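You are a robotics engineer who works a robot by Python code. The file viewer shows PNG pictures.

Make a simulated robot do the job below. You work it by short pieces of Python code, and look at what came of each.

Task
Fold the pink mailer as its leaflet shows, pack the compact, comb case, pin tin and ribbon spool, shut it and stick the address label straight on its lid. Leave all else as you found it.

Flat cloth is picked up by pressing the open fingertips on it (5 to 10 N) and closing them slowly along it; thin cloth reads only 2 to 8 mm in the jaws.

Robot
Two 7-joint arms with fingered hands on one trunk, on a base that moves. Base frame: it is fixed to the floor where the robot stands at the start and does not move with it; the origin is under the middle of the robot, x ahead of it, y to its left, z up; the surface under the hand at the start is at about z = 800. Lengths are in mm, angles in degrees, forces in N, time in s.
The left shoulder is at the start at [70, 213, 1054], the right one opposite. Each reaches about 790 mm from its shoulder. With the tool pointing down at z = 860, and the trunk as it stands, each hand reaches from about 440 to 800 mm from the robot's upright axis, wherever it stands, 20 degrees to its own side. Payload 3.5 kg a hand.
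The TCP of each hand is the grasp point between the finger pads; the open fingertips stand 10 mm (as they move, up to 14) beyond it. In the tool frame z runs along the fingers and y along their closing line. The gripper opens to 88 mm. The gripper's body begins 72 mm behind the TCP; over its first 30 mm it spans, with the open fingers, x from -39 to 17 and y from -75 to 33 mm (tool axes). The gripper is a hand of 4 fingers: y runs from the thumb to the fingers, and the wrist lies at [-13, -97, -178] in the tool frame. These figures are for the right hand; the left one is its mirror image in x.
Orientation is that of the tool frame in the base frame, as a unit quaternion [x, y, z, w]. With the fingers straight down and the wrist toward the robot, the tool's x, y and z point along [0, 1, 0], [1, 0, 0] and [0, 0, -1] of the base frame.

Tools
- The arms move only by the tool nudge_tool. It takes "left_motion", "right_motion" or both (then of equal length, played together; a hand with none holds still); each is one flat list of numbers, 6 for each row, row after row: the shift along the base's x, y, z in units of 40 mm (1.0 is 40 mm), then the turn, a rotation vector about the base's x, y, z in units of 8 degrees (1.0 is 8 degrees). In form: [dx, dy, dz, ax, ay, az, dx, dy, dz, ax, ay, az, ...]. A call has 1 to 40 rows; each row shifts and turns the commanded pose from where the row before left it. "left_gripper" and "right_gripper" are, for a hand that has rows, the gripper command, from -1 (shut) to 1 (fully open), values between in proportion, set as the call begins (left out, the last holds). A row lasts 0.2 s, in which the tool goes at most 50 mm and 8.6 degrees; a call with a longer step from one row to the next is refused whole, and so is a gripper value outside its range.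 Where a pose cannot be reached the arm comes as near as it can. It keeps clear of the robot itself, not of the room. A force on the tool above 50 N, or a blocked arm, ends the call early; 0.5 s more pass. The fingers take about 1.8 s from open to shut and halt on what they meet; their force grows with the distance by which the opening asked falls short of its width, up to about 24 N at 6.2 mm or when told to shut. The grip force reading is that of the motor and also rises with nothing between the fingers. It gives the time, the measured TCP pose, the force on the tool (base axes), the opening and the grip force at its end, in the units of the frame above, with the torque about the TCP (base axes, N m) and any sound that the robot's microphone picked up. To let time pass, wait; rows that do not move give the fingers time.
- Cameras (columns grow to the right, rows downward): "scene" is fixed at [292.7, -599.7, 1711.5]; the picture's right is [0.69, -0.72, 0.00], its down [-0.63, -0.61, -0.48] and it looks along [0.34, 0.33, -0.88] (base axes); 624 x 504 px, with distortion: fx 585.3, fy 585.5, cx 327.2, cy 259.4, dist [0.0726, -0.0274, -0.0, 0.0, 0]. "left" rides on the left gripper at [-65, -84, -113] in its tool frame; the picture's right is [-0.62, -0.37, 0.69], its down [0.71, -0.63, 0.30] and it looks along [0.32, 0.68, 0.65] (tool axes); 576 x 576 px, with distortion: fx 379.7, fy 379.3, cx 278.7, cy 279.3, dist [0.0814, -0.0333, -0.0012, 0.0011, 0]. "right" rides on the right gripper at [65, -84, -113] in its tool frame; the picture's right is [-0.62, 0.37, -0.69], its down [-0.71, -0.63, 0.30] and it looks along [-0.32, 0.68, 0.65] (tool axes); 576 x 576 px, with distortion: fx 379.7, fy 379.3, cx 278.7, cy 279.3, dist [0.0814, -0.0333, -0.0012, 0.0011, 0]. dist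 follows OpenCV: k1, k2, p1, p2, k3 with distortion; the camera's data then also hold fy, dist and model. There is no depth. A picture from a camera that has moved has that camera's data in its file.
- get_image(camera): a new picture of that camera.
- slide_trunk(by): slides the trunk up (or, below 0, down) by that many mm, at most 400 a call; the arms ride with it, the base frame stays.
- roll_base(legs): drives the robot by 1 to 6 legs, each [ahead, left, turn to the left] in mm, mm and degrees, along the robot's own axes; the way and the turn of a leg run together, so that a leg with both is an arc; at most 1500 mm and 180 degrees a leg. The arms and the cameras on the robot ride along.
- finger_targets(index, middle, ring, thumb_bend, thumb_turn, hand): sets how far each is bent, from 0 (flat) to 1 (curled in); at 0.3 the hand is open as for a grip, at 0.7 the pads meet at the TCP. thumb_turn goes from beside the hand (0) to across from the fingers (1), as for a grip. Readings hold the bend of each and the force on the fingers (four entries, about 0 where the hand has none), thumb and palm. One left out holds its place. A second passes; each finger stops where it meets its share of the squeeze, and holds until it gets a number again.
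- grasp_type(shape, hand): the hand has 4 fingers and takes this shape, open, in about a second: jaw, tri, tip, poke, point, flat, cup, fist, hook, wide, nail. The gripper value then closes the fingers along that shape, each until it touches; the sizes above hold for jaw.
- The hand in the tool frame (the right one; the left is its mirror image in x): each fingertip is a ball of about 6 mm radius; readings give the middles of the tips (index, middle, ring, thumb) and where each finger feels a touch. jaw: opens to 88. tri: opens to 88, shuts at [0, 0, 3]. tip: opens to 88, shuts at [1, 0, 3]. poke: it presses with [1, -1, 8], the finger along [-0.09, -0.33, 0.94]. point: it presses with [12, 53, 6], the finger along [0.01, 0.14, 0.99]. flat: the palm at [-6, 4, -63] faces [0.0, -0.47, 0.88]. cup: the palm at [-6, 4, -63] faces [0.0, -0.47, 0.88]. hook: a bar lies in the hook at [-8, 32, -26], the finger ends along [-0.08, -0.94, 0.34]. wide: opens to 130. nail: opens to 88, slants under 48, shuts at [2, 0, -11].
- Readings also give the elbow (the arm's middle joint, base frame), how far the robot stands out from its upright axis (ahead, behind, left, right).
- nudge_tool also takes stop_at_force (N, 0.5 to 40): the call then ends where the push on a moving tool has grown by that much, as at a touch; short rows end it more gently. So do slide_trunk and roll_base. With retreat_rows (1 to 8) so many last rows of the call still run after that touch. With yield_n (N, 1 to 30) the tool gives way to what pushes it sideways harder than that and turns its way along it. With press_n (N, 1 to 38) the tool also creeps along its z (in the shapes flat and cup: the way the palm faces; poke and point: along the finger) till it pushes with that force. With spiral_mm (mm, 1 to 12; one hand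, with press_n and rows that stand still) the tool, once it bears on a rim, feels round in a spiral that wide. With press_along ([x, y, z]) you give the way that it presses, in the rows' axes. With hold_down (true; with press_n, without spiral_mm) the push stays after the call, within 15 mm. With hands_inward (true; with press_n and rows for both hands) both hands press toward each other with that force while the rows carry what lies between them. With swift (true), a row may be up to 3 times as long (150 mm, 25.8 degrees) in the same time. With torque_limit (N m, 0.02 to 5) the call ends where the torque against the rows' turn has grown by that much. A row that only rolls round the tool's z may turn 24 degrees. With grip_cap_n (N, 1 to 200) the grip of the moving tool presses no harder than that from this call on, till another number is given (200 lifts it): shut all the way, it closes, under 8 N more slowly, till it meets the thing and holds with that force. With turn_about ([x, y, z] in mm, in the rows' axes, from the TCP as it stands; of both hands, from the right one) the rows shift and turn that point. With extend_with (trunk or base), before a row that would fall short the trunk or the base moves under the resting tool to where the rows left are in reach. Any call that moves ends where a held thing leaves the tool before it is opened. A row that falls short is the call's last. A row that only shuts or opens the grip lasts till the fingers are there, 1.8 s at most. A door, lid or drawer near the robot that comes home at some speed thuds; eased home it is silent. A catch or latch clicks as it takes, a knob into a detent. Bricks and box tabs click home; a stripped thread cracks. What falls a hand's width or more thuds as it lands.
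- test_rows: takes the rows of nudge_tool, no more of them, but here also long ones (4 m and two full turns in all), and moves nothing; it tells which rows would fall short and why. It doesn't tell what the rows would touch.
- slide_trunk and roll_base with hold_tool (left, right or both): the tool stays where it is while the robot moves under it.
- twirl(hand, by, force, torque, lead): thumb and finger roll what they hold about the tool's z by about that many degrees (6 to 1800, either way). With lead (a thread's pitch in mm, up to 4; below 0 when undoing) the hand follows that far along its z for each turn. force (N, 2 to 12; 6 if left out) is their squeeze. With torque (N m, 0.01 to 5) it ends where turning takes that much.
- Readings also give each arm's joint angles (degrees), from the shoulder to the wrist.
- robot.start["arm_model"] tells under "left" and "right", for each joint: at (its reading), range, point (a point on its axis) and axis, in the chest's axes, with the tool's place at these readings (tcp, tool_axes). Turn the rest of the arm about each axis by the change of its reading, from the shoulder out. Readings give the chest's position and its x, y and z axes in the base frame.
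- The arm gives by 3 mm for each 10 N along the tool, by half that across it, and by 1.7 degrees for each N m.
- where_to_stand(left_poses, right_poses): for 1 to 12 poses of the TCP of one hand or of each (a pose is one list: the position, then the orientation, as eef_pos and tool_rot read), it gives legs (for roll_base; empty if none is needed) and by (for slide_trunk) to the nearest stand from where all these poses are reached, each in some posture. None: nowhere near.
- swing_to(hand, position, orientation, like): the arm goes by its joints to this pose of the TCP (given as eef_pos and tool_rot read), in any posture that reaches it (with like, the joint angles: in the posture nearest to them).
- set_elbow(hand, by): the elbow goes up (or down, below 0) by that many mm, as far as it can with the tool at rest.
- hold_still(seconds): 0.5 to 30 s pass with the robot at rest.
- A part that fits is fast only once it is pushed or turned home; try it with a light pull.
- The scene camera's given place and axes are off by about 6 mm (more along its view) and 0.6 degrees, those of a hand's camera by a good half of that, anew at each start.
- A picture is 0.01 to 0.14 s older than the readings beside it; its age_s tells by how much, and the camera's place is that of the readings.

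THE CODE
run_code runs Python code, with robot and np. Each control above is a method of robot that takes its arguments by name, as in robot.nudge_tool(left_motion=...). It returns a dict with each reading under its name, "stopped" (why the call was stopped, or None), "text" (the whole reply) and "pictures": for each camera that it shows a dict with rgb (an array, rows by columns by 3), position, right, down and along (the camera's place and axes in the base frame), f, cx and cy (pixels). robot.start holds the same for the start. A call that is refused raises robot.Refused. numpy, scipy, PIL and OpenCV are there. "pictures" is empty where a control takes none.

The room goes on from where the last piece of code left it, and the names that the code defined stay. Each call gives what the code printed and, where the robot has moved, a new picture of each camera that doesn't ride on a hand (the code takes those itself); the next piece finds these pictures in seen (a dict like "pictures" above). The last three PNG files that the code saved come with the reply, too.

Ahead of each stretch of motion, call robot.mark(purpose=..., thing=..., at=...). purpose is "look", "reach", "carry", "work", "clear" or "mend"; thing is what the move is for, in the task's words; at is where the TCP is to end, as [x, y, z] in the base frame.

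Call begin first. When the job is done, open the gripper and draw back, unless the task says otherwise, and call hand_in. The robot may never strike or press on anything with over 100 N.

Request:
begin()

```text
The code runs in /workdir/runs/start0.
clock: 0.0
left_eef_pos: [428.6, 230.2, 920.0]
left_tool_rot: [0.707, 0.708, -0.001, -0.001]
left_ft_force: [0.3, 0.0, -0.9]
left_moment: [0.01, -0.04, -0.02]
left_gripper_width: 87.7
left_grip_force: 0.0
left_shape: jaw
left_bend: [0.3, 0.3, 0.3, 0.3, 0.97]
left_finger forces: [0.0, 0.1, 0.0, 0.0, 0.0, 0.0]
left_fingertips: [[-5.0, 49.5, 2.3], [8.8, 50.5, 2.7], [22.7, 49.7, 0.6], [-0.1, -50.0, 1.2]]
left_joint angles: [169.0, 4.3, -5.8, 138.2, -1.5, 6.4, -7.2]
left_elbow: [154.2, 235.6, 1337.5]
right_eef_pos: [521.4, -207.8, 950.4]
right_tool_rot: [0.708, 0.707, -0.001, -0.001]
right_ft_force: [0.7, 0.2, 0.2]
right_moment: [0.04, 0.0, 0.02]
right_gripper_width: 87.7
right_grip_force: 0.1
right_shape: jaw
right_bend: [0.3, 0.3, 0.3, 0.3, 0.97]
right_finger forces: [0.1, 0.0, 0.0, 0.0, 0.0, 0.0]
right_fingertips: [[4.1, 48.4, 1.8], [-9.3, 49.9, 3.1], [-23.0, 49.6, 0.6], [0.1, -49.5, 1.4]]
right_joint angles: [159.6, 9.1, 6.9, 116.1, 10.8, -6.5, -5.1]
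right_elbow: [199.6, -257.7, 1318.3]
trunk travel left (down, up): [-618.0, 222.0]
robot x, y, heading: [2.4, 1.5, 0.1]
stands out: [586.0, 265.0, 288.0, 311.0]
chest position: [1.6, -1.1, 1054.2]
chest axes: [[1.0, 0.0, -0.0025], [0.0, 1.0, 0.0], [0.0025, 0.0, 1.0]]
at 0 s; pictures: scene
```

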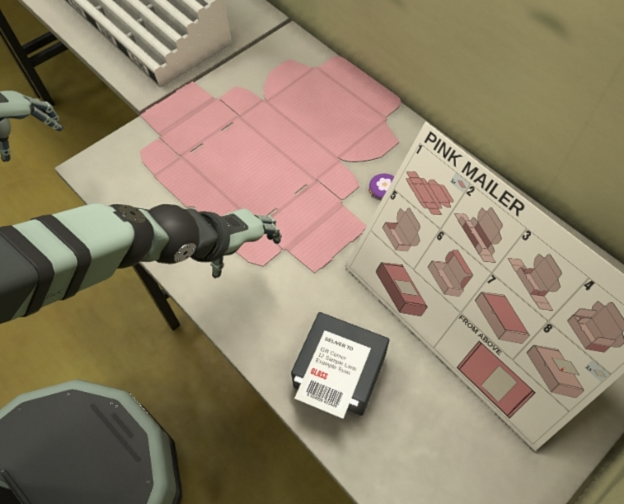

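```python
from PIL import Image
import json
print(robot.start.keys())
print(robot.start['text'])
pics={}
for c in ['scene','left','right']:
    r=robot.get_image(camera=c)
    p=r['pictures'][c]; pics[c]=p
    print(c,{k:v for k,v in p.items() if k!='rgb'})
    im=Image.fromarray(p['rgb']); 
    if c=='scene': im=im.resize((im.width*3,im.height*3),Image.LANCZOS)
    else: im=im.resize((im.width*2,im.height*2),Image.LANCZOS)
    im.save(f'{c}0.png')
print(robot.start['arm_model'])
```

```text
dict_keys(['stopped', 'text', 'clock', 'left_eef_pos', 'left_tool_rot', 'left_ft_force', 'left_moment', 'left_gripper_width', 'left_grip_force', 'left_shape', 'left_bend', 'left_finger forces', 'left_fingertips', 'left_joint angles', 'left_elbow', 'right_eef_pos', 'right_tool_rot', 'right_ft_force', 'right_moment', 'right_gripper_width', 'right_grip_force', 'right_shape', 'right_bend', 'right_finger forces', 'right_fingertips', 'right_joint angles', 'right_elbow', 'trunk travel left (down, up)', 'robot x, y, heading', 'stands out', 'chest position', 'chest axes', 'pictures', 'arm_model'])
clock: 0.0
left_eef_pos: [428.6, 230.2, 920.0]
left_tool_rot: [0.707, 0.708, -0.001, -0.001]
left_ft_force: [0.3, 0.0, -0.9]
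left_moment: [0.01, -0.04, -0.02]
left_gripper_width: 87.7
left_grip_force: 0.0
left_shape: jaw
left_bend: [0.3, 0.3, 0.3, 0.3, 0.97]
left_finger forces: [0.0, 0.1, 0.0, 0.0, 0.0, 0.0]
left_fingertips: [[-5.0, 49.5, 2.3], [8.8, 50.5, 2.7], [22.7, 49.7, 0.6], [-0.1, -50.0, 1.2]]
left_joint angles: [169.0, 4.3, -5.8, 138.2, -1.5, 6.4, -7.2]
left_elbow: [154.2, 235.6, 1337.5]
right_eef_pos: [521.4, -207.8, 950.4]
right_tool_rot: [0.708, 0.707, -0.001, -0.001]
right_ft_force: [0.7, 0.2, 0.2]
right_moment: [0.04, 0.0, 0.02]
right_gripper_width: 87.7
right_grip_force: 0.1
right_shape: jaw
right_bend: [0.3, 0.3, 0.3, 0.3, 0.97]
right_finger forces: [0.1, 0.0, 0.0, 0.0, 0.0, 0.0]
right_fingertips: [[4.1, 48.4, 1.8], [-9.3, 49.9, 3.1], [-23.0, 49.6, 0.6], [0.1, -49.5, 1.4]]
right_joint angles: [159.6, 9.1, 6.9, 116.1, 10.8, -6.5, -5.1]
right_elbow: [199.6, -257.7, 1318.3]
trunk travel left (down, up): [-618.0, 222.0]
robot x, y, heading: [2.4, 1.5, 0.1]
stands out: [586.0, 265.0, 288.0, 311.0]
chest position: [1.6, -1.1, 1054.2]
chest axes: [[1.0, 0.0, -0.0025], [0.0, 1.0, 0.0], [0.0025, 0.0, 1.0]]
scene {'position': array([ 292.7, -599.7, 1711.5]), 'right': array([ 0.6925, -0.7215,  0.    ]), 'down': array([-0.6342, -0.6087, -0.4767]), 'along': array([ 0.3439,  0.3301, -0.8791]), 'f': 585.3, 'cx': 327.2, 'cy': 259.4, 'fy': 585.5, 'dist': array([ 0.0726, -0.0274, -0.    ,  0.    ,  0.    ]), 'model': 'radial', 'age_s': 0.049}
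left {'position': array([ 344.6,  166.3, 1032.1]), 'right': array([-0.3687, -0.6193, -0.6932]), 'down': array([-0.6309,  0.7145, -0.3026]), 'along': array([ 0.6827,  0.3257, -0.6541]), 'f': 379.7, 'cx': 278.7, 'cy': 279.3, 'fy': 379.3, 'dist': array([ 0.0814, -0.0333, -0.0012,  0.0011,  0.    ]), 'model': 'radial', 'age_s': 0.027}
right {'position': array([ 438.4, -140.7, 1063.1]), 'right': array([ 0.3694, -0.6192,  0.6928]), 'down': array([-0.63  , -0.715 , -0.3031]), 'along': array([ 0.6831, -0.3245, -0.6543]), 'f': 379.7, 'cx': 278.7, 'cy': 279.3, 'fy': 379.3, 'dist': array([ 0.0814, -0.0333, -0.0012,  0.0011,  0.    ]), 'model': 'radial', 'age_s': 0.047}
{'left': {'at': [169.02, 4.25, -5.76, 138.18, -1.46, 6.36, -7.17], 'range': [[-66.0, 170.0], [-23.0, 147.0], [-147.0, 147.0], [2.0, 144.0], [-84.0, 84.0], [-115.0, 115.0], [-172.0, 172.0]], 'point': [[67.4, 145.4, 0.3], [67.4, 212.9, 0.3], [84.0, 219.5, 87.0], [150.9, 237.7, 283.7], [288.8, 243.8, 108.0], [325.9, 242.8, 45.9], [359.2, 242.8, 2.1]], 'axis': [[0.0, -1.0, 0.0], [-0.9822, 0.0, 0.188], [-0.1875, -0.0741, -0.9795], [-0.1124, 0.9922, -0.0536], [0.8522, 0.124, 0.5083], [0.0993, -0.9922, 0.0755], [-0.6049, 0.0001, 0.7963]], 'slides': [False, False, False, False, False, False, False], 'tcp': [423.5, 230.2, -131.5], 'tool_axes': [[0.0001, 1.0, 0.0], [1.0, -0.0001, 0.0039], [0.0039, 0.0, -1.0]]}, 'right': {'at': [159.57, 9.07, 6.94, 116.07, 10.8, -6.49, -5.14], 'range': [[-66.0, 170.0], [-23.0, 147.0], [-147.0, 147.0], [2.0, 144.0], [-84.0, 84.0], [-115.0, 115.0], [-172.0, 172.0]], 'point': [[67.4, -145.4, 0.3], [67.4, -212.9, 0.3], [97.7, -226.8, 82.3], [195.5, -255.9, 264.2], [369.7, -219.4, 129.0], [419.6, -220.2, 76.7], [452.9, -220.2, 32.9]], 'axis': [[0.0, -1.0, 0.0], [0.938, 0.0, -0.3468], [0.3424, -0.1576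, 0.9262], [-0.0591, 0.9803, 0.1887], [-0.7196, 0.0891, -0.6886], [-0.0715, -0.996, -0.0542], [0.605, -0.0001, -0.7963]], 'slides': [False, False, False, False, False, False, False], 'tcp': [517.2, -207.6, -100.8], 'tool_axes': [[0.0002, 1.0, 0.0], [1.0, -0.0002, 0.0039], [0.0039, 0.0, -1.0]]}}
at 0 s; pictures: scene0.png, left0.png, right0.png
```

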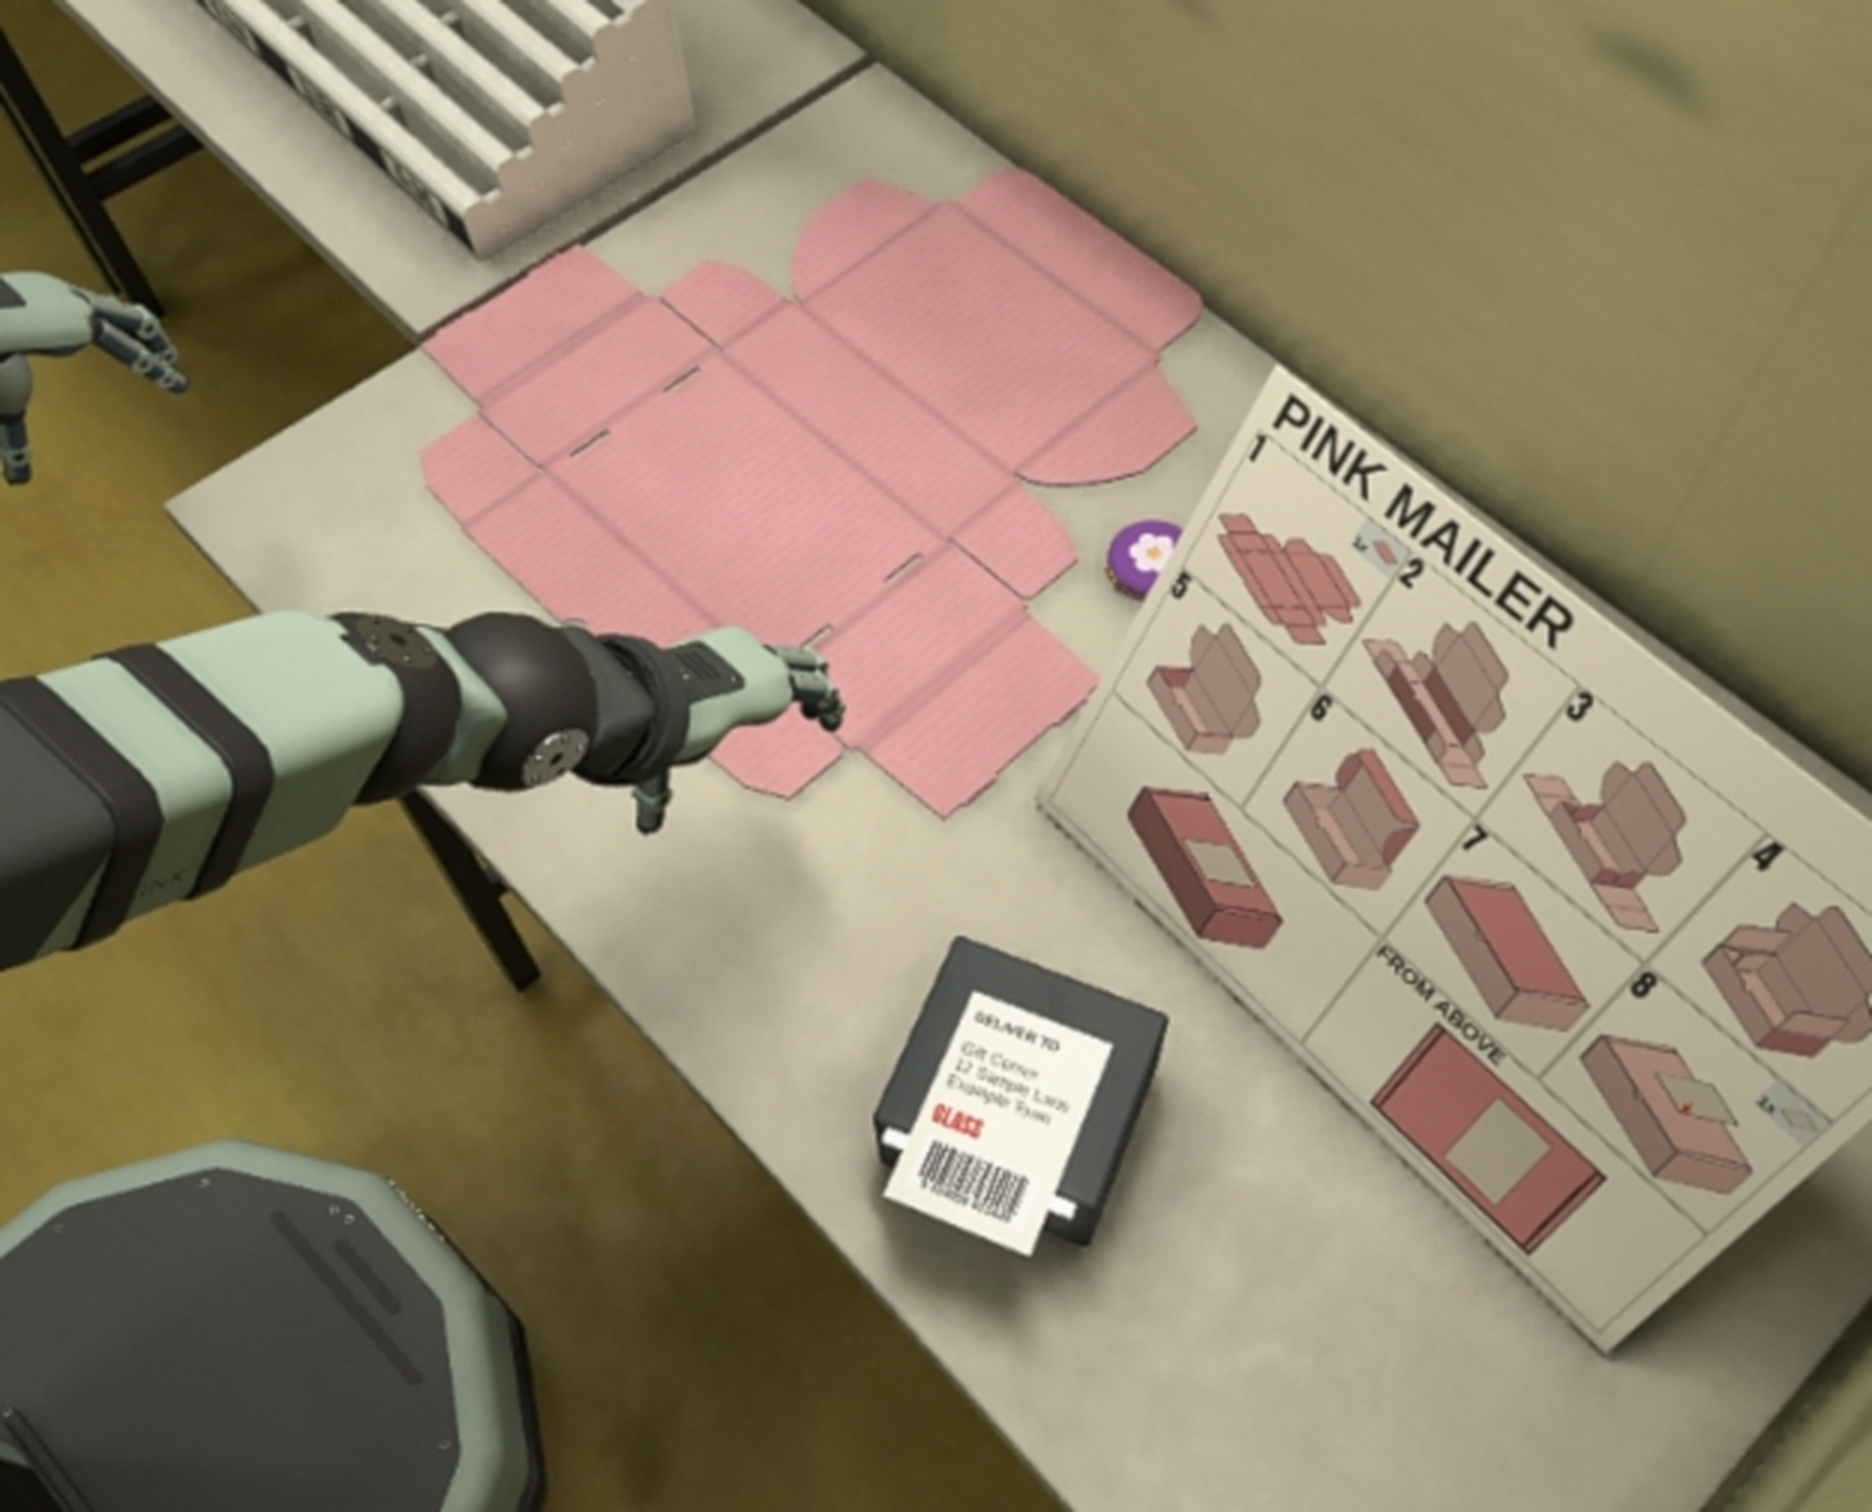

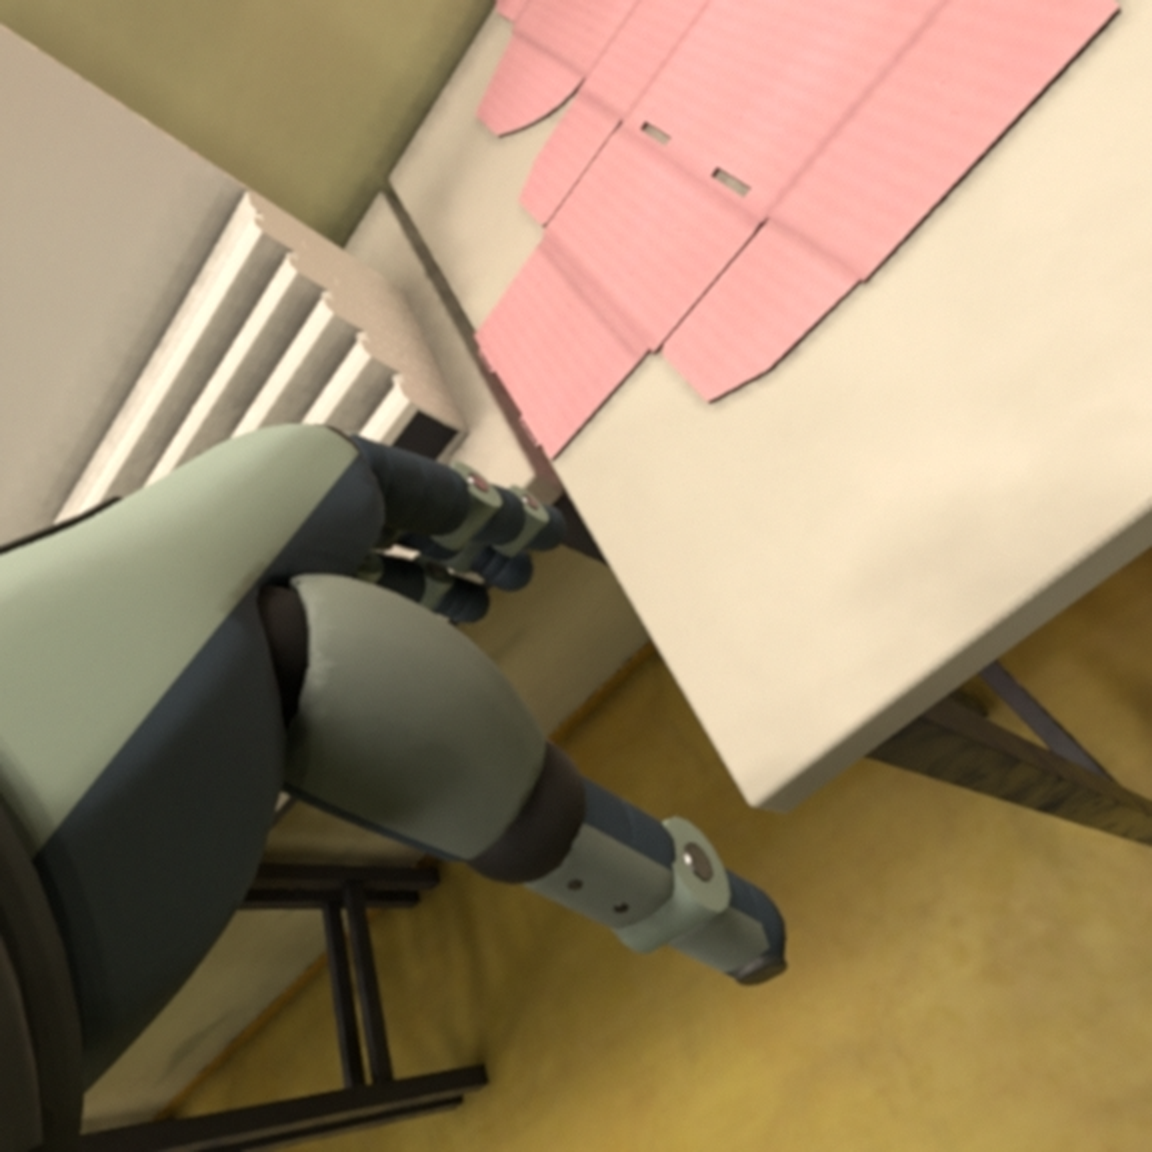

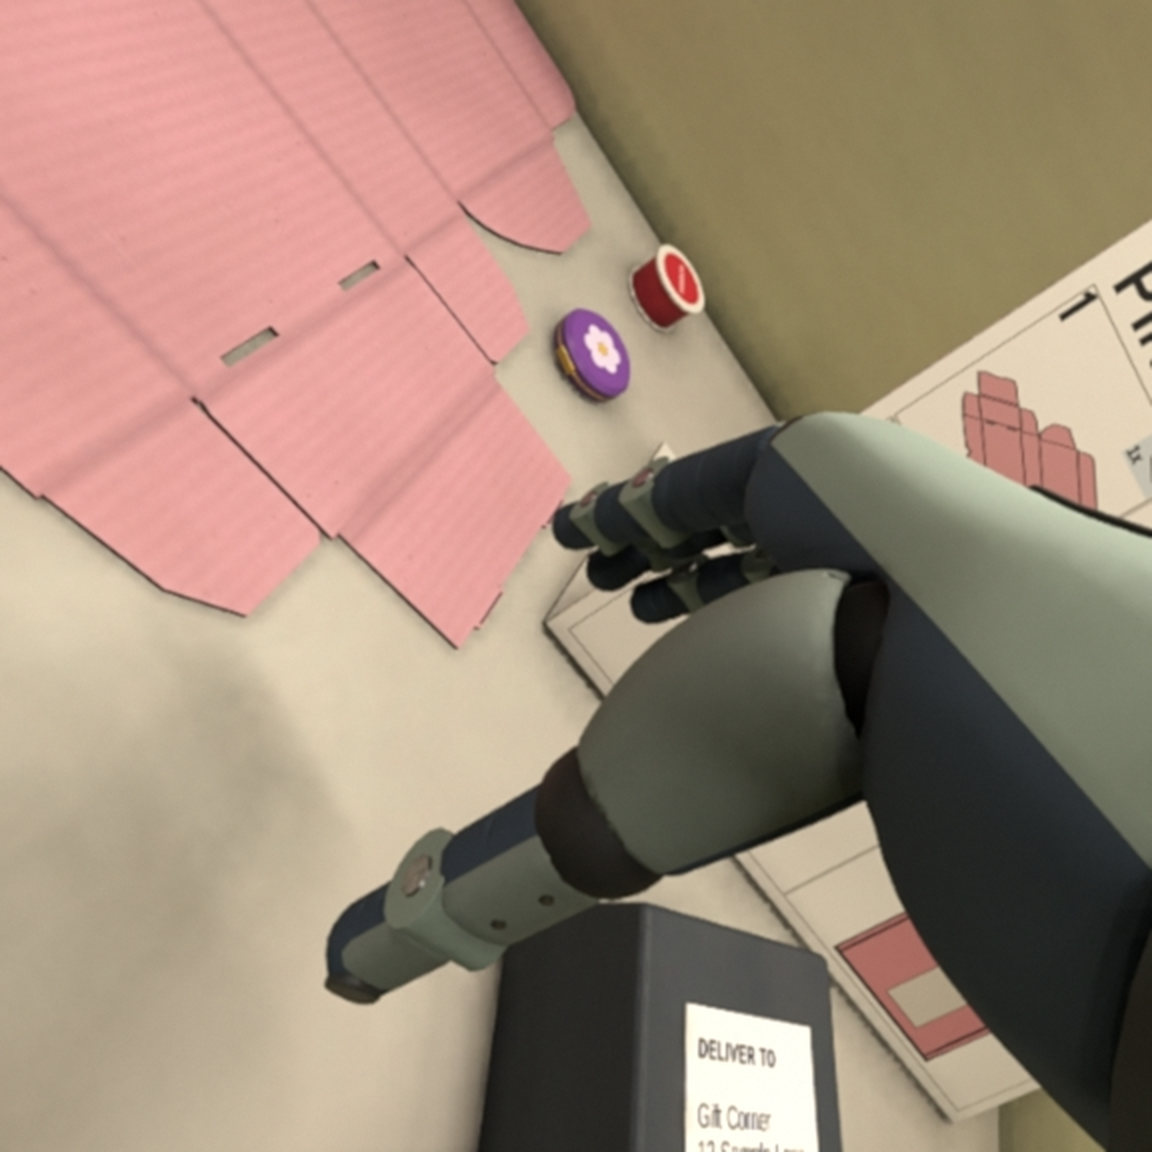

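```python
import cv2, time
from scipy.spatial.transform import Rotation as Rot
def cam(c,n=1):
    ps=[robot.get_image(camera=c)['pictures'][c] for _ in range(n)]
    p=dict(ps[-1]); p['rgb']=np.mean([q['rgb'].astype(float) for q in ps],0).round().astype(np.uint8); return p
def KD(p): return np.array([[p['f'],0,p['cx']],[0,p.get('fy',p['f']),p['cy']],[0,0,1.]]), np.array(p.get('dist',np.zeros(5)),float)
def RM(p):
    M=np.array([p['right'],p['down'],p['along']],float); u,s,vt=np.linalg.svd(M); return u@vt
def proj(p,X):
    X=np.atleast_2d(np.array(X,float)); K,D=KD(p); Y=(X-p['position'])@RM(p).T
    z=np.where(Y[:,2]>1,Y[:,2],np.nan); x=Y[:,0]/z; y=Y[:,1]/z; r2=x*x+y*y
    r2=np.where(r2<2.2,r2,np.nan)
    k=1+D[0]*r2+D[1]*r2**2+D[4]*r2**3
    xd=x*k+2*D[2]*x*y+D[3]*(r2+2*x*x); yd=y*k+D[2]*(r2+2*y*y)+2*D[3]*x*y
    return np.stack([K[0,0]*xd+K[0,2],K[1,1]*yd+K[1,2]],1)
def ray(p,uv):
    K,D=KD(p); n=cv2.undistortPoints(np.array(uv,float).reshape(-1,1,2),K,D).reshape(-1,2)
    d=np.c_[n,np.ones(len(n))]@RM(p); return d/np.linalg.norm(d,axis=1,keepdims=True)
def onz(p,uv,z):
    d=ray(p,uv); t=(z-p['position'][2])/d[:,2]; return p['position']+d*t[:,None]
def tri(obs):
    A=np.zeros((3,3)); b=np.zeros(3)
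    for p,uv in obs:
        d=ray(p,uv)[0]; M=np.eye(3)-np.outer(d,d); A+=M; b+=M@p['position']
    X=np.linalg.solve(A,b)
    return X,[float(np.linalg.norm(np.cross(ray(p,uv)[0],X-p['position']))) for p,uv in obs]
def ortho(p,z,xr,yr,s=2,grid=50):
    # up = +x, left = +y
    xs=np.arange(xr[1],xr[0],-1/s); ys=np.arange(yr[1],yr[0],-1/s)
    XX,YY=np.meshgrid(xs,ys,indexing='ij')
    uv=np.nan_to_num(proj(p,np.c_[XX.ravel(),YY.ravel(),np.full(XX.size,z)]),nan=-50).astype(np.float32)
    im=cv2.remap(p['rgb'],uv[:,0].reshape(XX.shape),uv[:,1].reshape(XX.shape),cv2.INTER_CUBIC)
    if grid:
        ov=im.copy()
        for x in range(int(np.ceil(xr[0]/grid))*grid,xr[1],grid):
            r=int(round((xr[1]-x)*s)); cv2.line(ov,(0,r),(im.shape[1],r),(0,0,255),1)
        for y in range(int(np.ceil(yr[0]/grid))*grid,yr[1],grid):
            c=int(round((yr[1]-y)*s)); cv2.line(ov,(c,0),(c,im.shape[0]),(0,0,255),1)
        im=cv2.addWeighted(im,0.75,ov,0.25,0)
        for x in range(int(np.ceil(xr[0]/grid))*grid,xr[1],grid): cv2.putText(im,str(x),(2,int((xr[1]-x)*s)-2),0,0.45,(0,0,255),1)
        for y in range(int(np.ceil(yr[0]/grid))*grid,yr[1],grid): cv2.putText(im,str(y),(int((yr[1]-y)*s)+2,12),0,0.45,(0,0,255),1)
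    return im
def save(im,name,s=1):
    im=Image.fromarray(im)
    if s!=1: im=im.resize((int(im.width*s),int(im.height*s)),Image.LANCZOS)
    im.save(name)
S0=cam('scene',12); L0=cam('left',6); R0=cam('right',6)
src=np.float32([[1275,368],[1038,805],[1607,1352],[2060,915]])/3
H=cv2.getPerspectiveTransform(src,np.float32([[0,0],[0,1200],[1700,1200],[1700,0]]))
w=cv2.warpPerspective(S0['rgb'],H,(1700,1200),flags=cv2.INTER_LANCZOS4)
save(w,'leaf.png')
save(ortho(S0,800,(330,1000),(-850,300),1.5),'o.png')
```

```text
at 0 s; pictures: leaf.png, o.png
```

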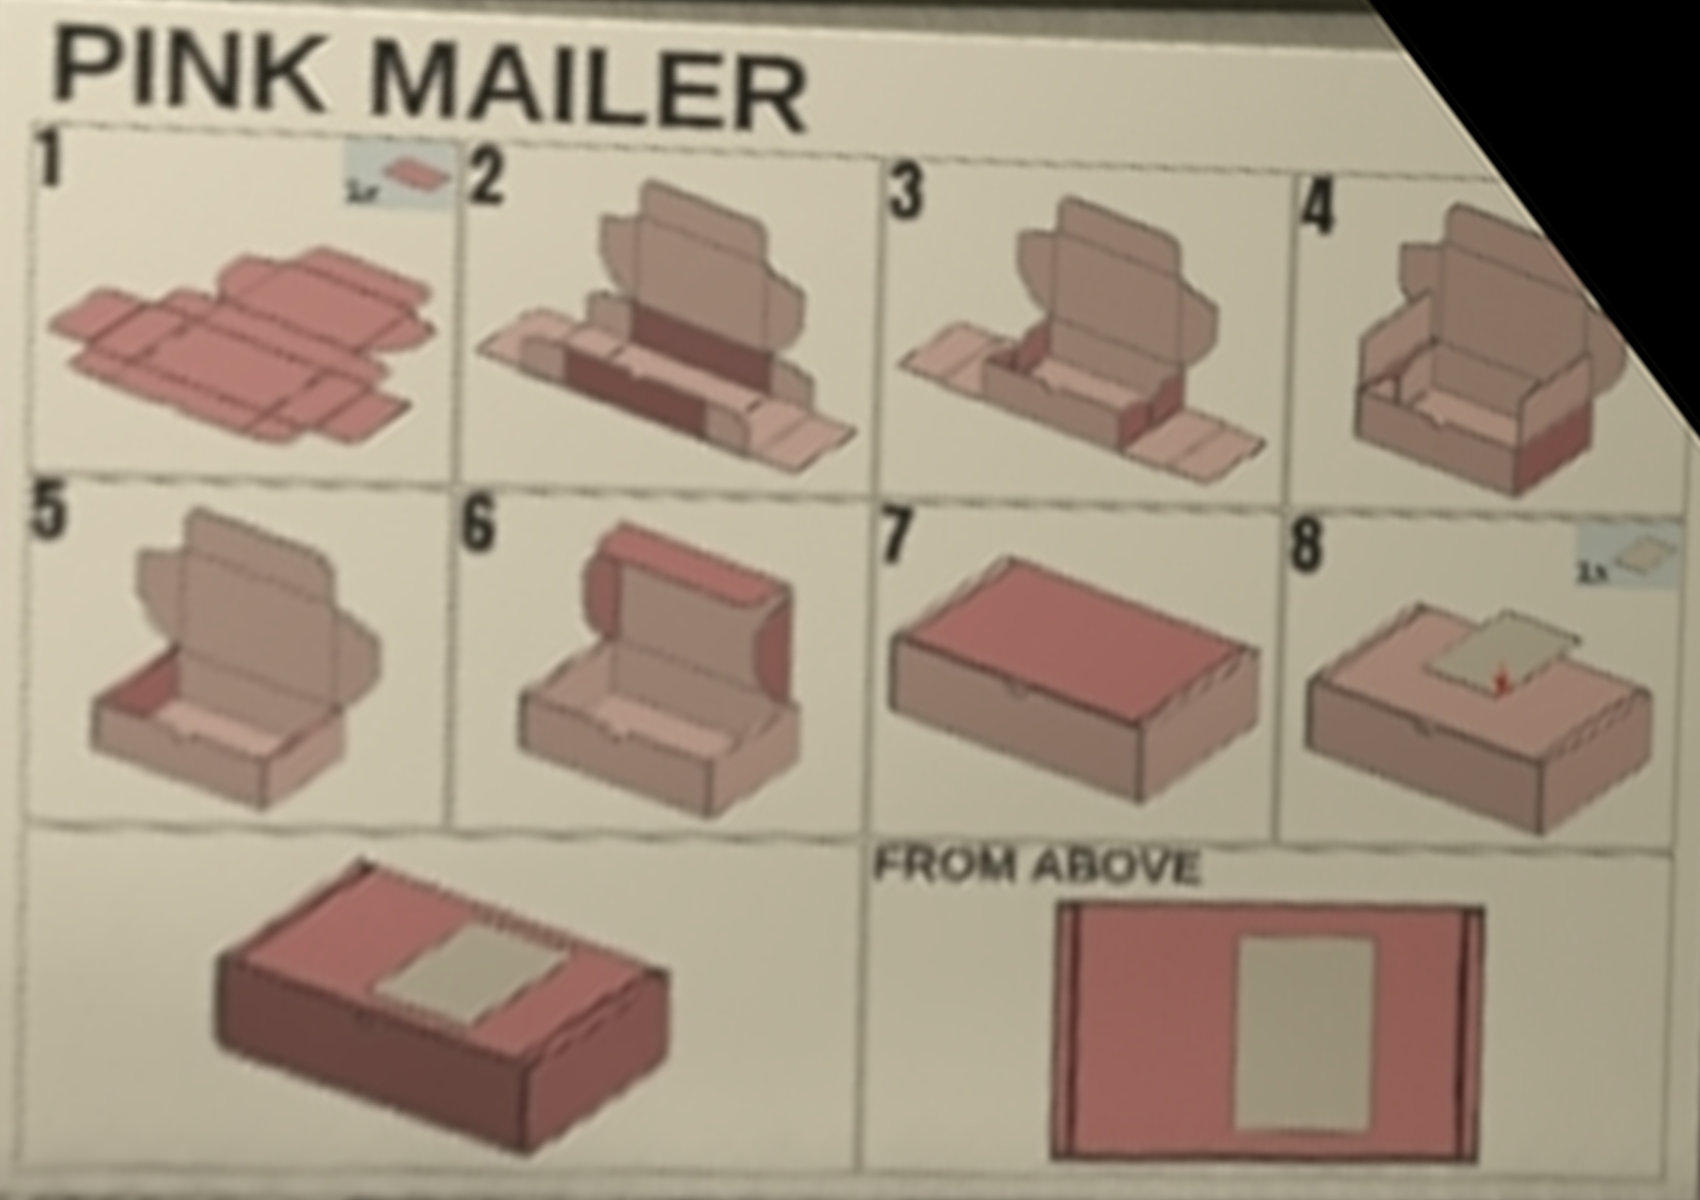

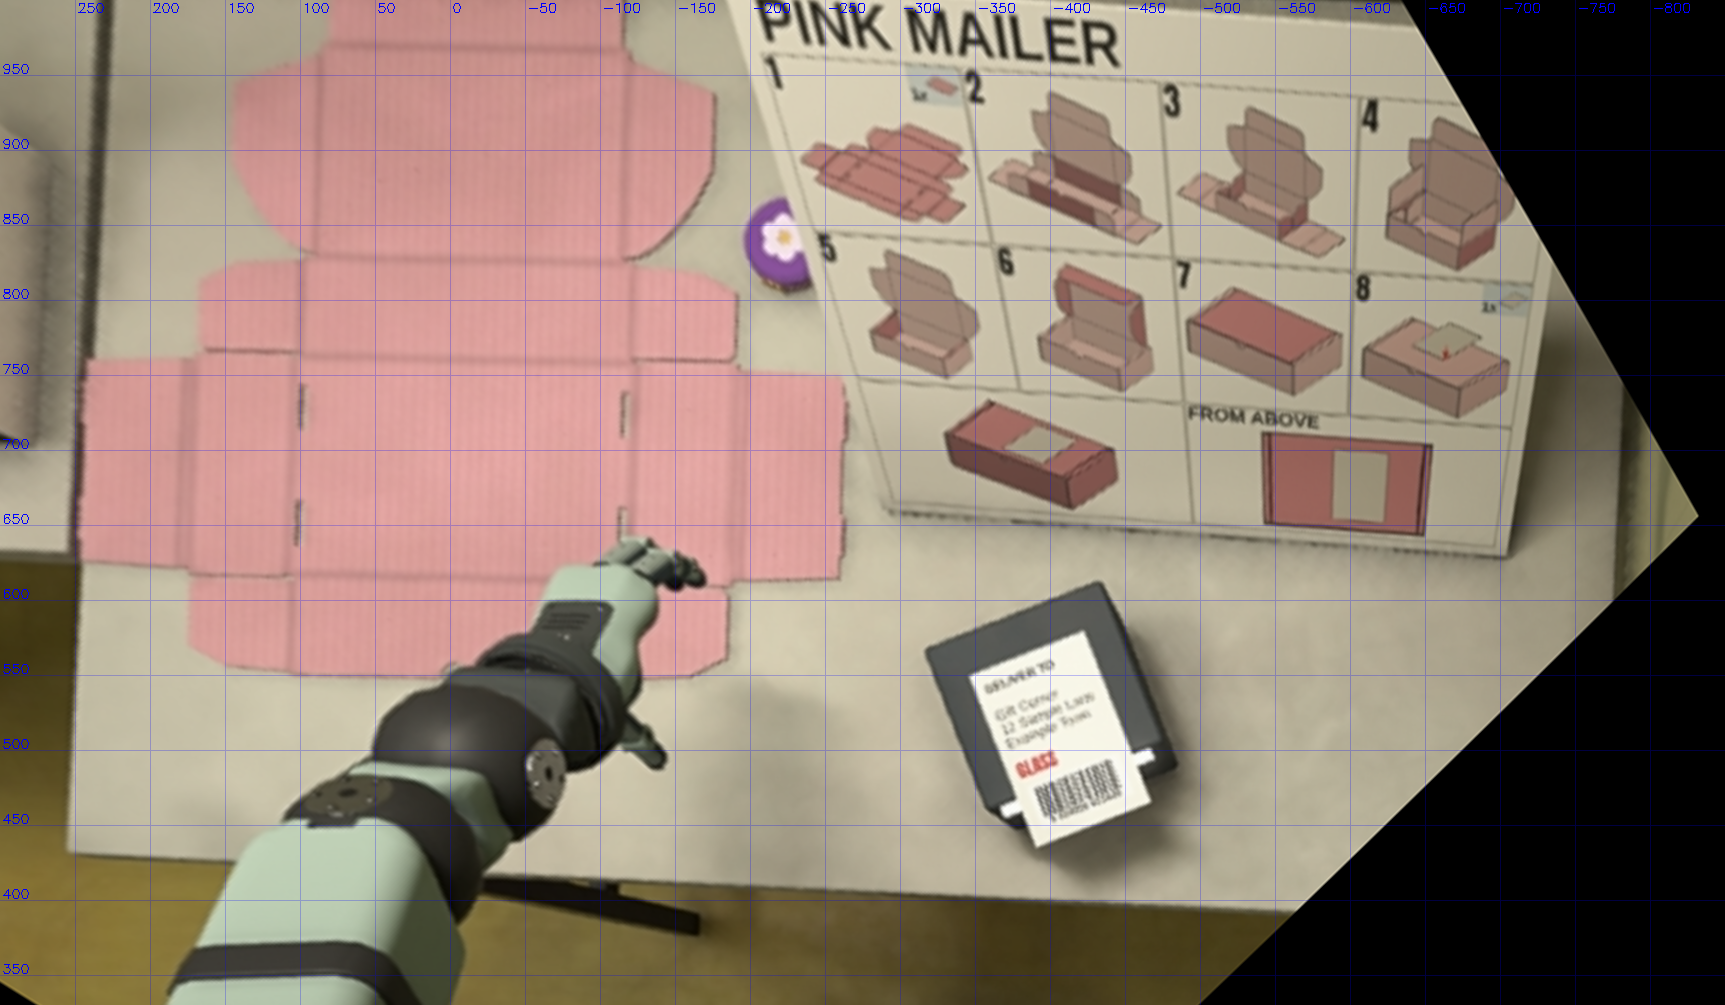

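```python
save(ortho(S0,802,(500,1080),(-330,300),2.4),'o1.png')
save(ortho(L0,802,(500,1080),(-330,300),2.4),'o2.png')
save(ortho(R0,802,(500,1080),(-330,300),2.4),'o3.png')
```

```text
at 0 s; pictures: o1.png, o2.png, o3.png
```

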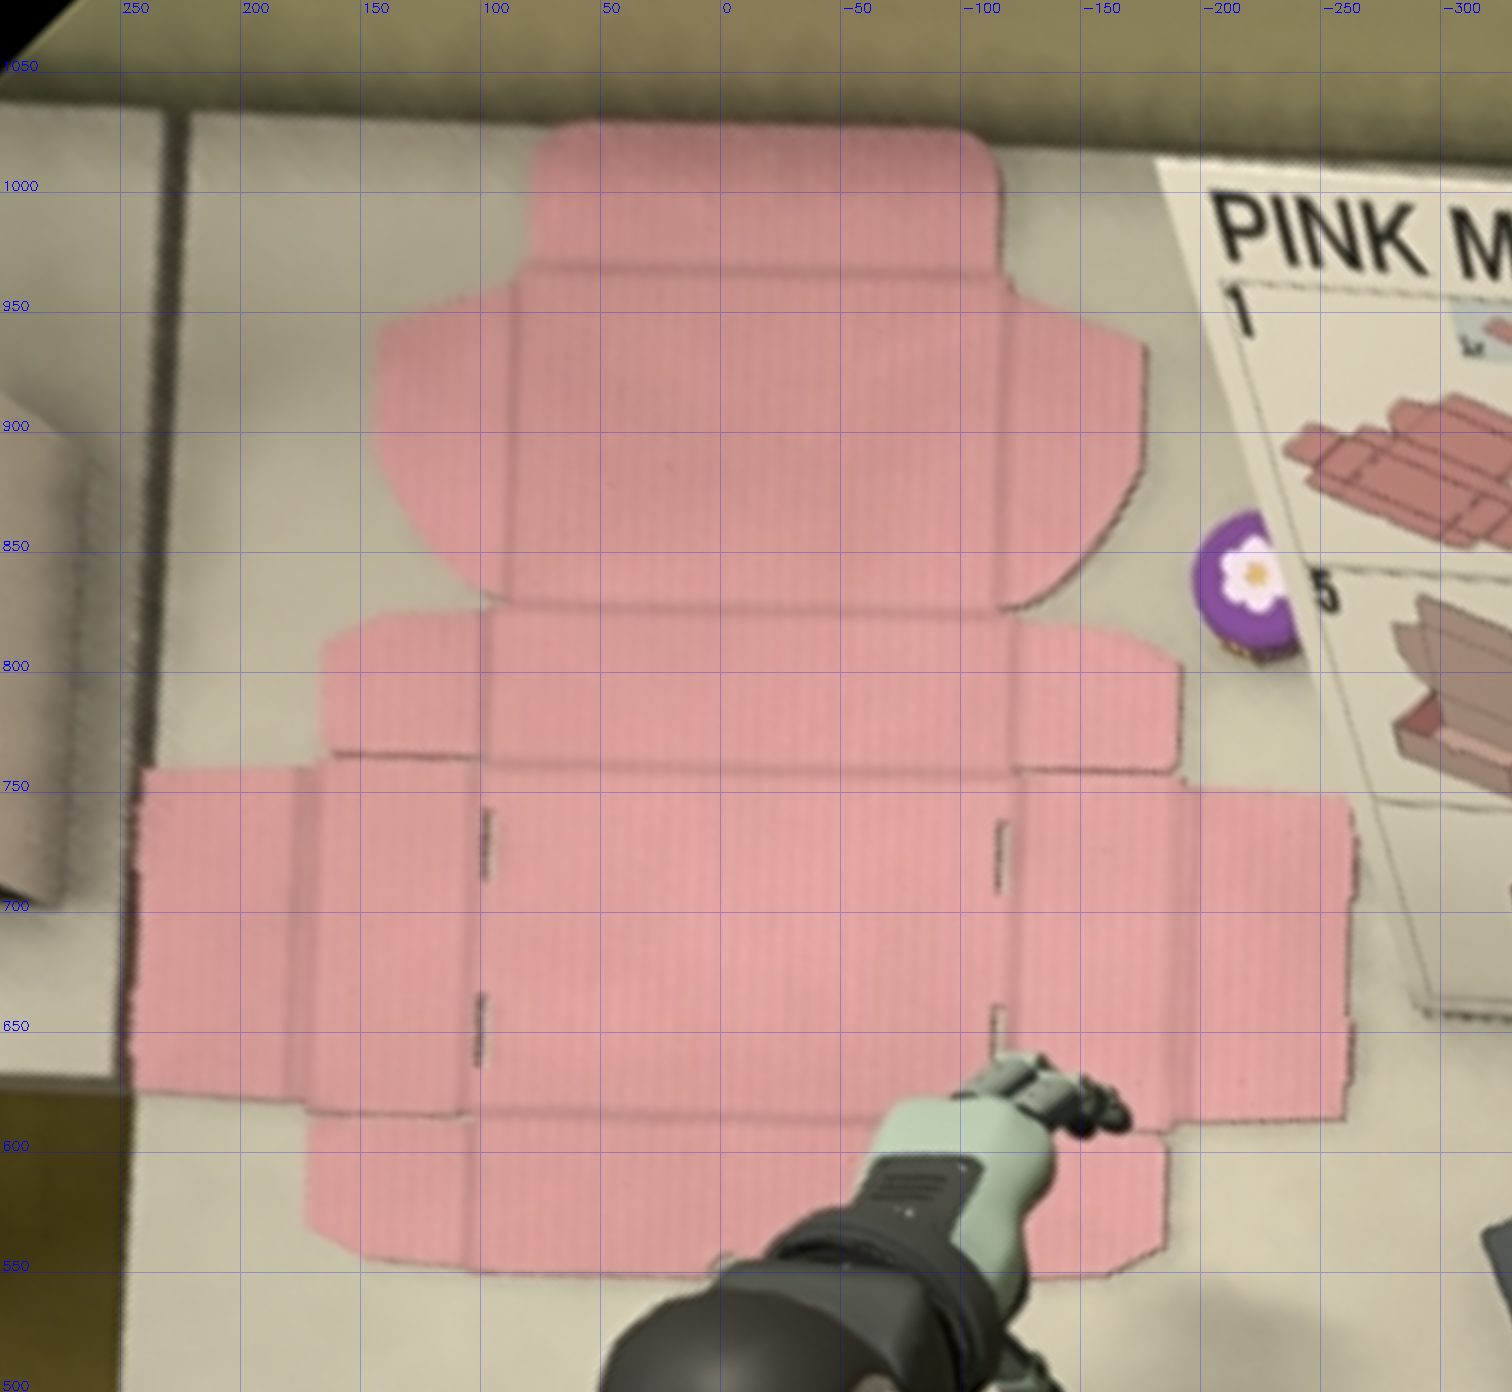

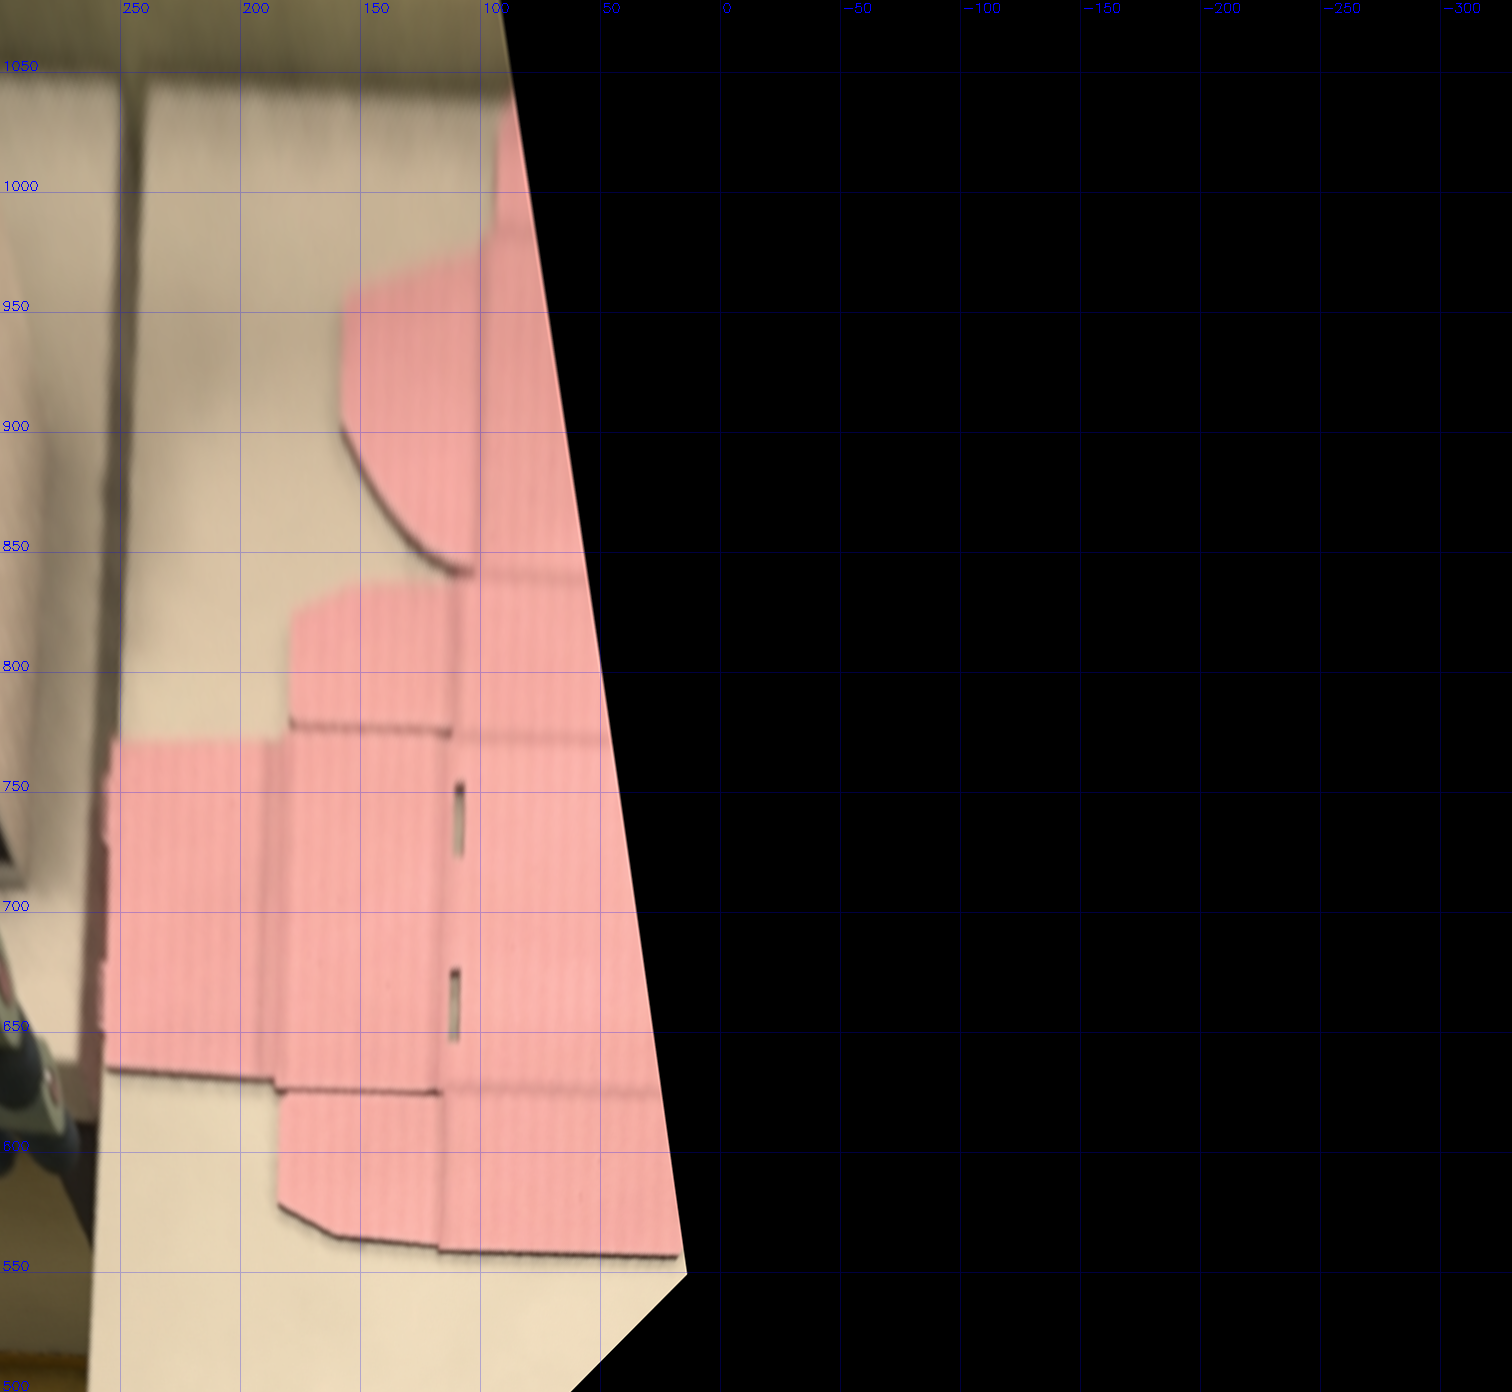

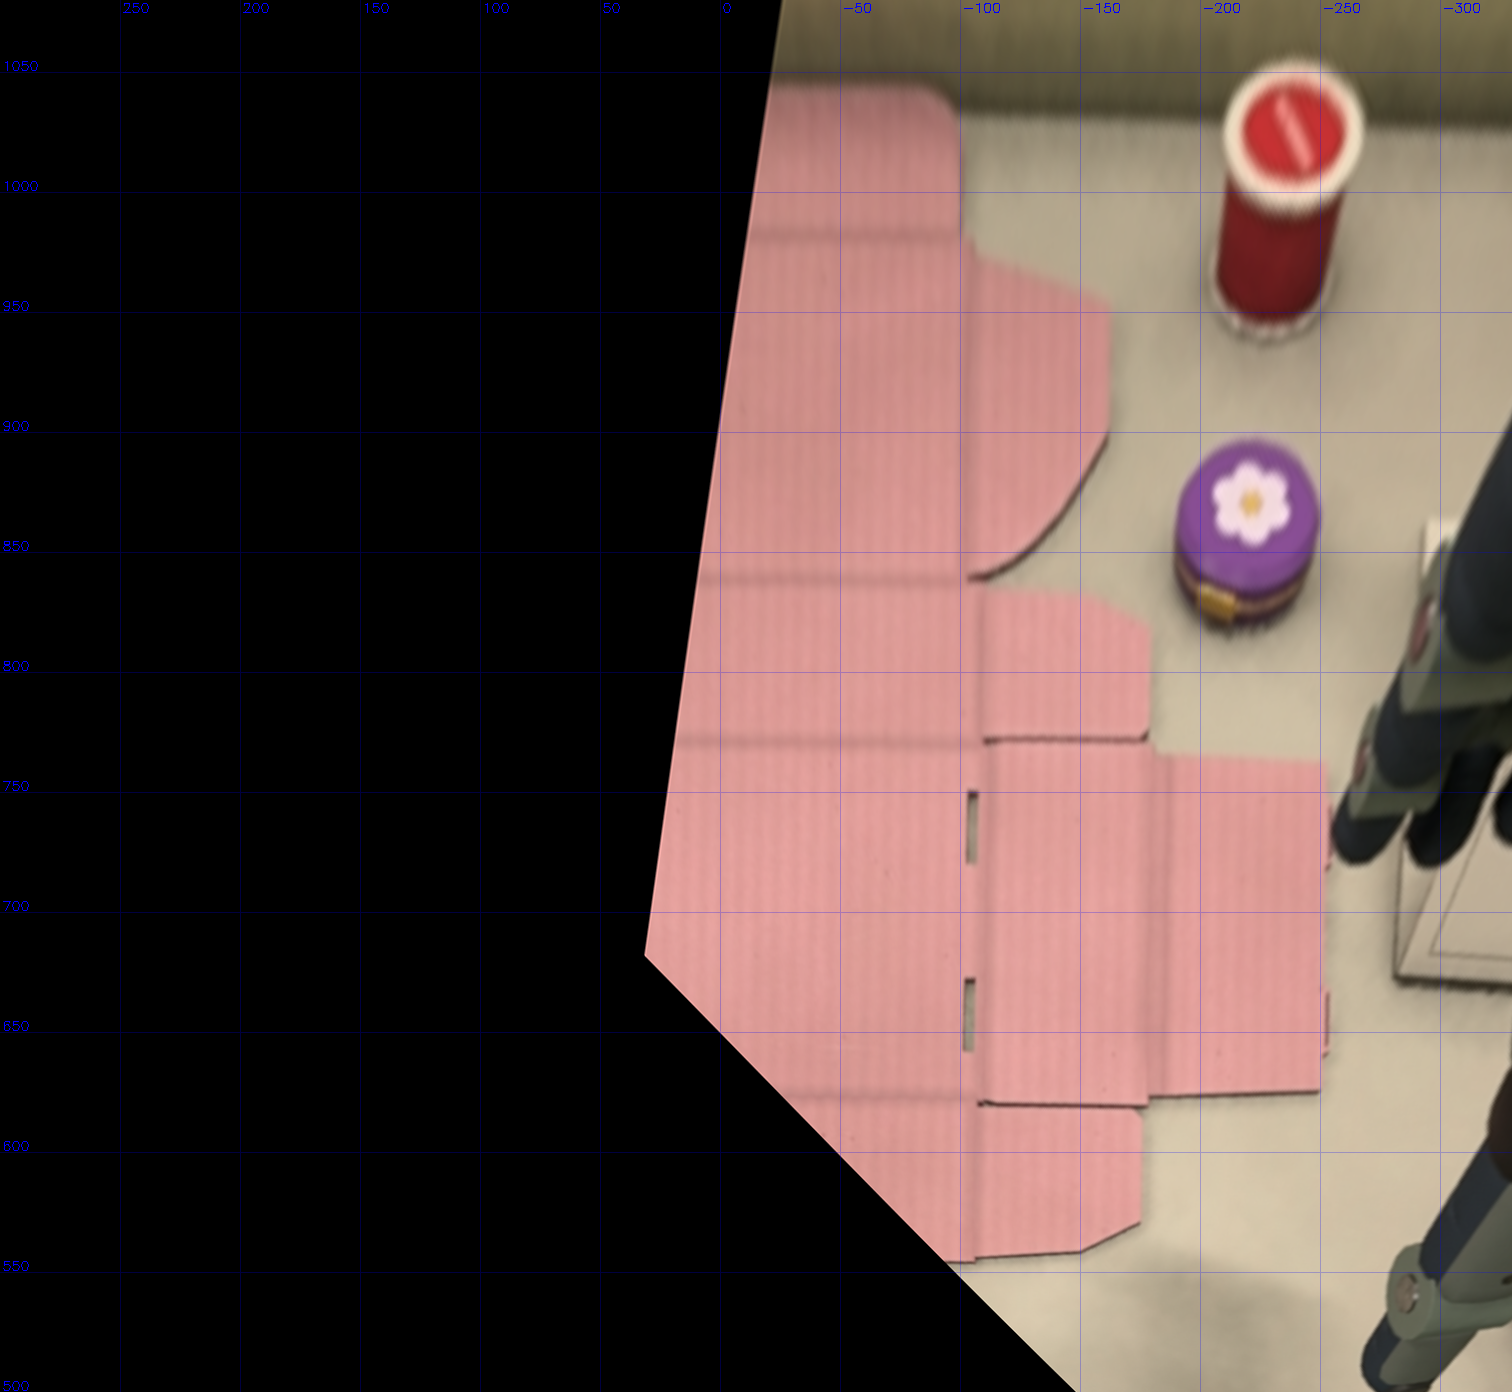

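```python
def crop(p,u0,v0,u1,v1,s): 
    return cv2.resize(p['rgb'][v0:v1,u0:u1],None,fx=s,fy=s,interpolation=cv2.INTER_CUBIC)
a=np.vstack([np.hstack([crop(R0,150,400,270,520,6),crop(R0,265,210,385,330,6)]),np.hstack([crop(L0,290,390,410,510,6),crop(L0,180,210,300,330,6)])])
save(a,'tips.png')
print('leg foot',onz(S0,[[528/3,985/3]],0))
print('base edge',onz(S0,[[545/3,1480/3],[520/3,1320/3],[400/3,1180/3]],200))
print('leaf top-left', tri([(S0,[1275/3,368/3]),(R0,[575,110])]))
print('label corners S', [ray(S0,[[972/3,992/3]])])
print('label TL',tri([(S0,[972/3,992/3]),(R0,[687/2,1003/2])]))
print('label TR',tri([(S0,[1112/3,1045/3]),(R0,[811/2,1026/2])]))
print('disp corner',tri([(S0,[960/3,938/3]),(R0,[645/2,905/2])]),tri([(S0,[1168/3,1018/3]),(R0,[826/2,958/2])]))
print('compact',tri([(S0,[1153/3,552/3]),(R0,[603/2,349/2])]))
print('leaf BL',tri([(S0,[1038/3,805/3]),(R0,[546/2,622/2])]))
print('leaf 1',tri([(S0,[1262/3,432/3]),(R0,[1095/2,285/2])]))
```

```text
leg foot [[460.70838443 213.43727997   0.        ]]
base edge [[ 185.52709137 -221.15926955  200.        ]
 [ 248.93964868 -109.92622191  200.        ]
 [ 252.08469407   56.92788546  200.        ]]
leaf top-left (array([ 813.97944393, -293.6732345 , 1056.92413812]), [6.38281447958249, 6.3828144795824935])
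label corners S [array([[ 0.26108563,  0.25811792, -0.93016635]])]
label TL (array([ 534.93138086, -364.93696908,  871.13478798]), [6.208078580835402, 6.2080785808352275])
label TR (array([ 563.21970021, -435.39813283,  872.71918447]), [6.638841413260043, 6.638841413260013])
disp corner (array([ 553.40117499, -337.84290722,  866.41107613]), [6.151811435251507, 6.1518114352514655]) (array([ 594.93116832, -445.17679166,  869.49468238]), [6.957321304154006, 6.957321304153644])
compact (array([ 839.38798057, -222.02975154,  814.63737738]), [7.597852965721707, 7.597852965721575])
leaf BL (array([ 669.13508838, -287.19412272,  796.66634357]), [8.89960063080478, 8.899600630805033])
leaf 1 (array([ 797.68791611, -303.13304077, 1034.19221521]), [8.011821657233394, 8.01182165723323])
at 0 s; pictures: tips.png
```

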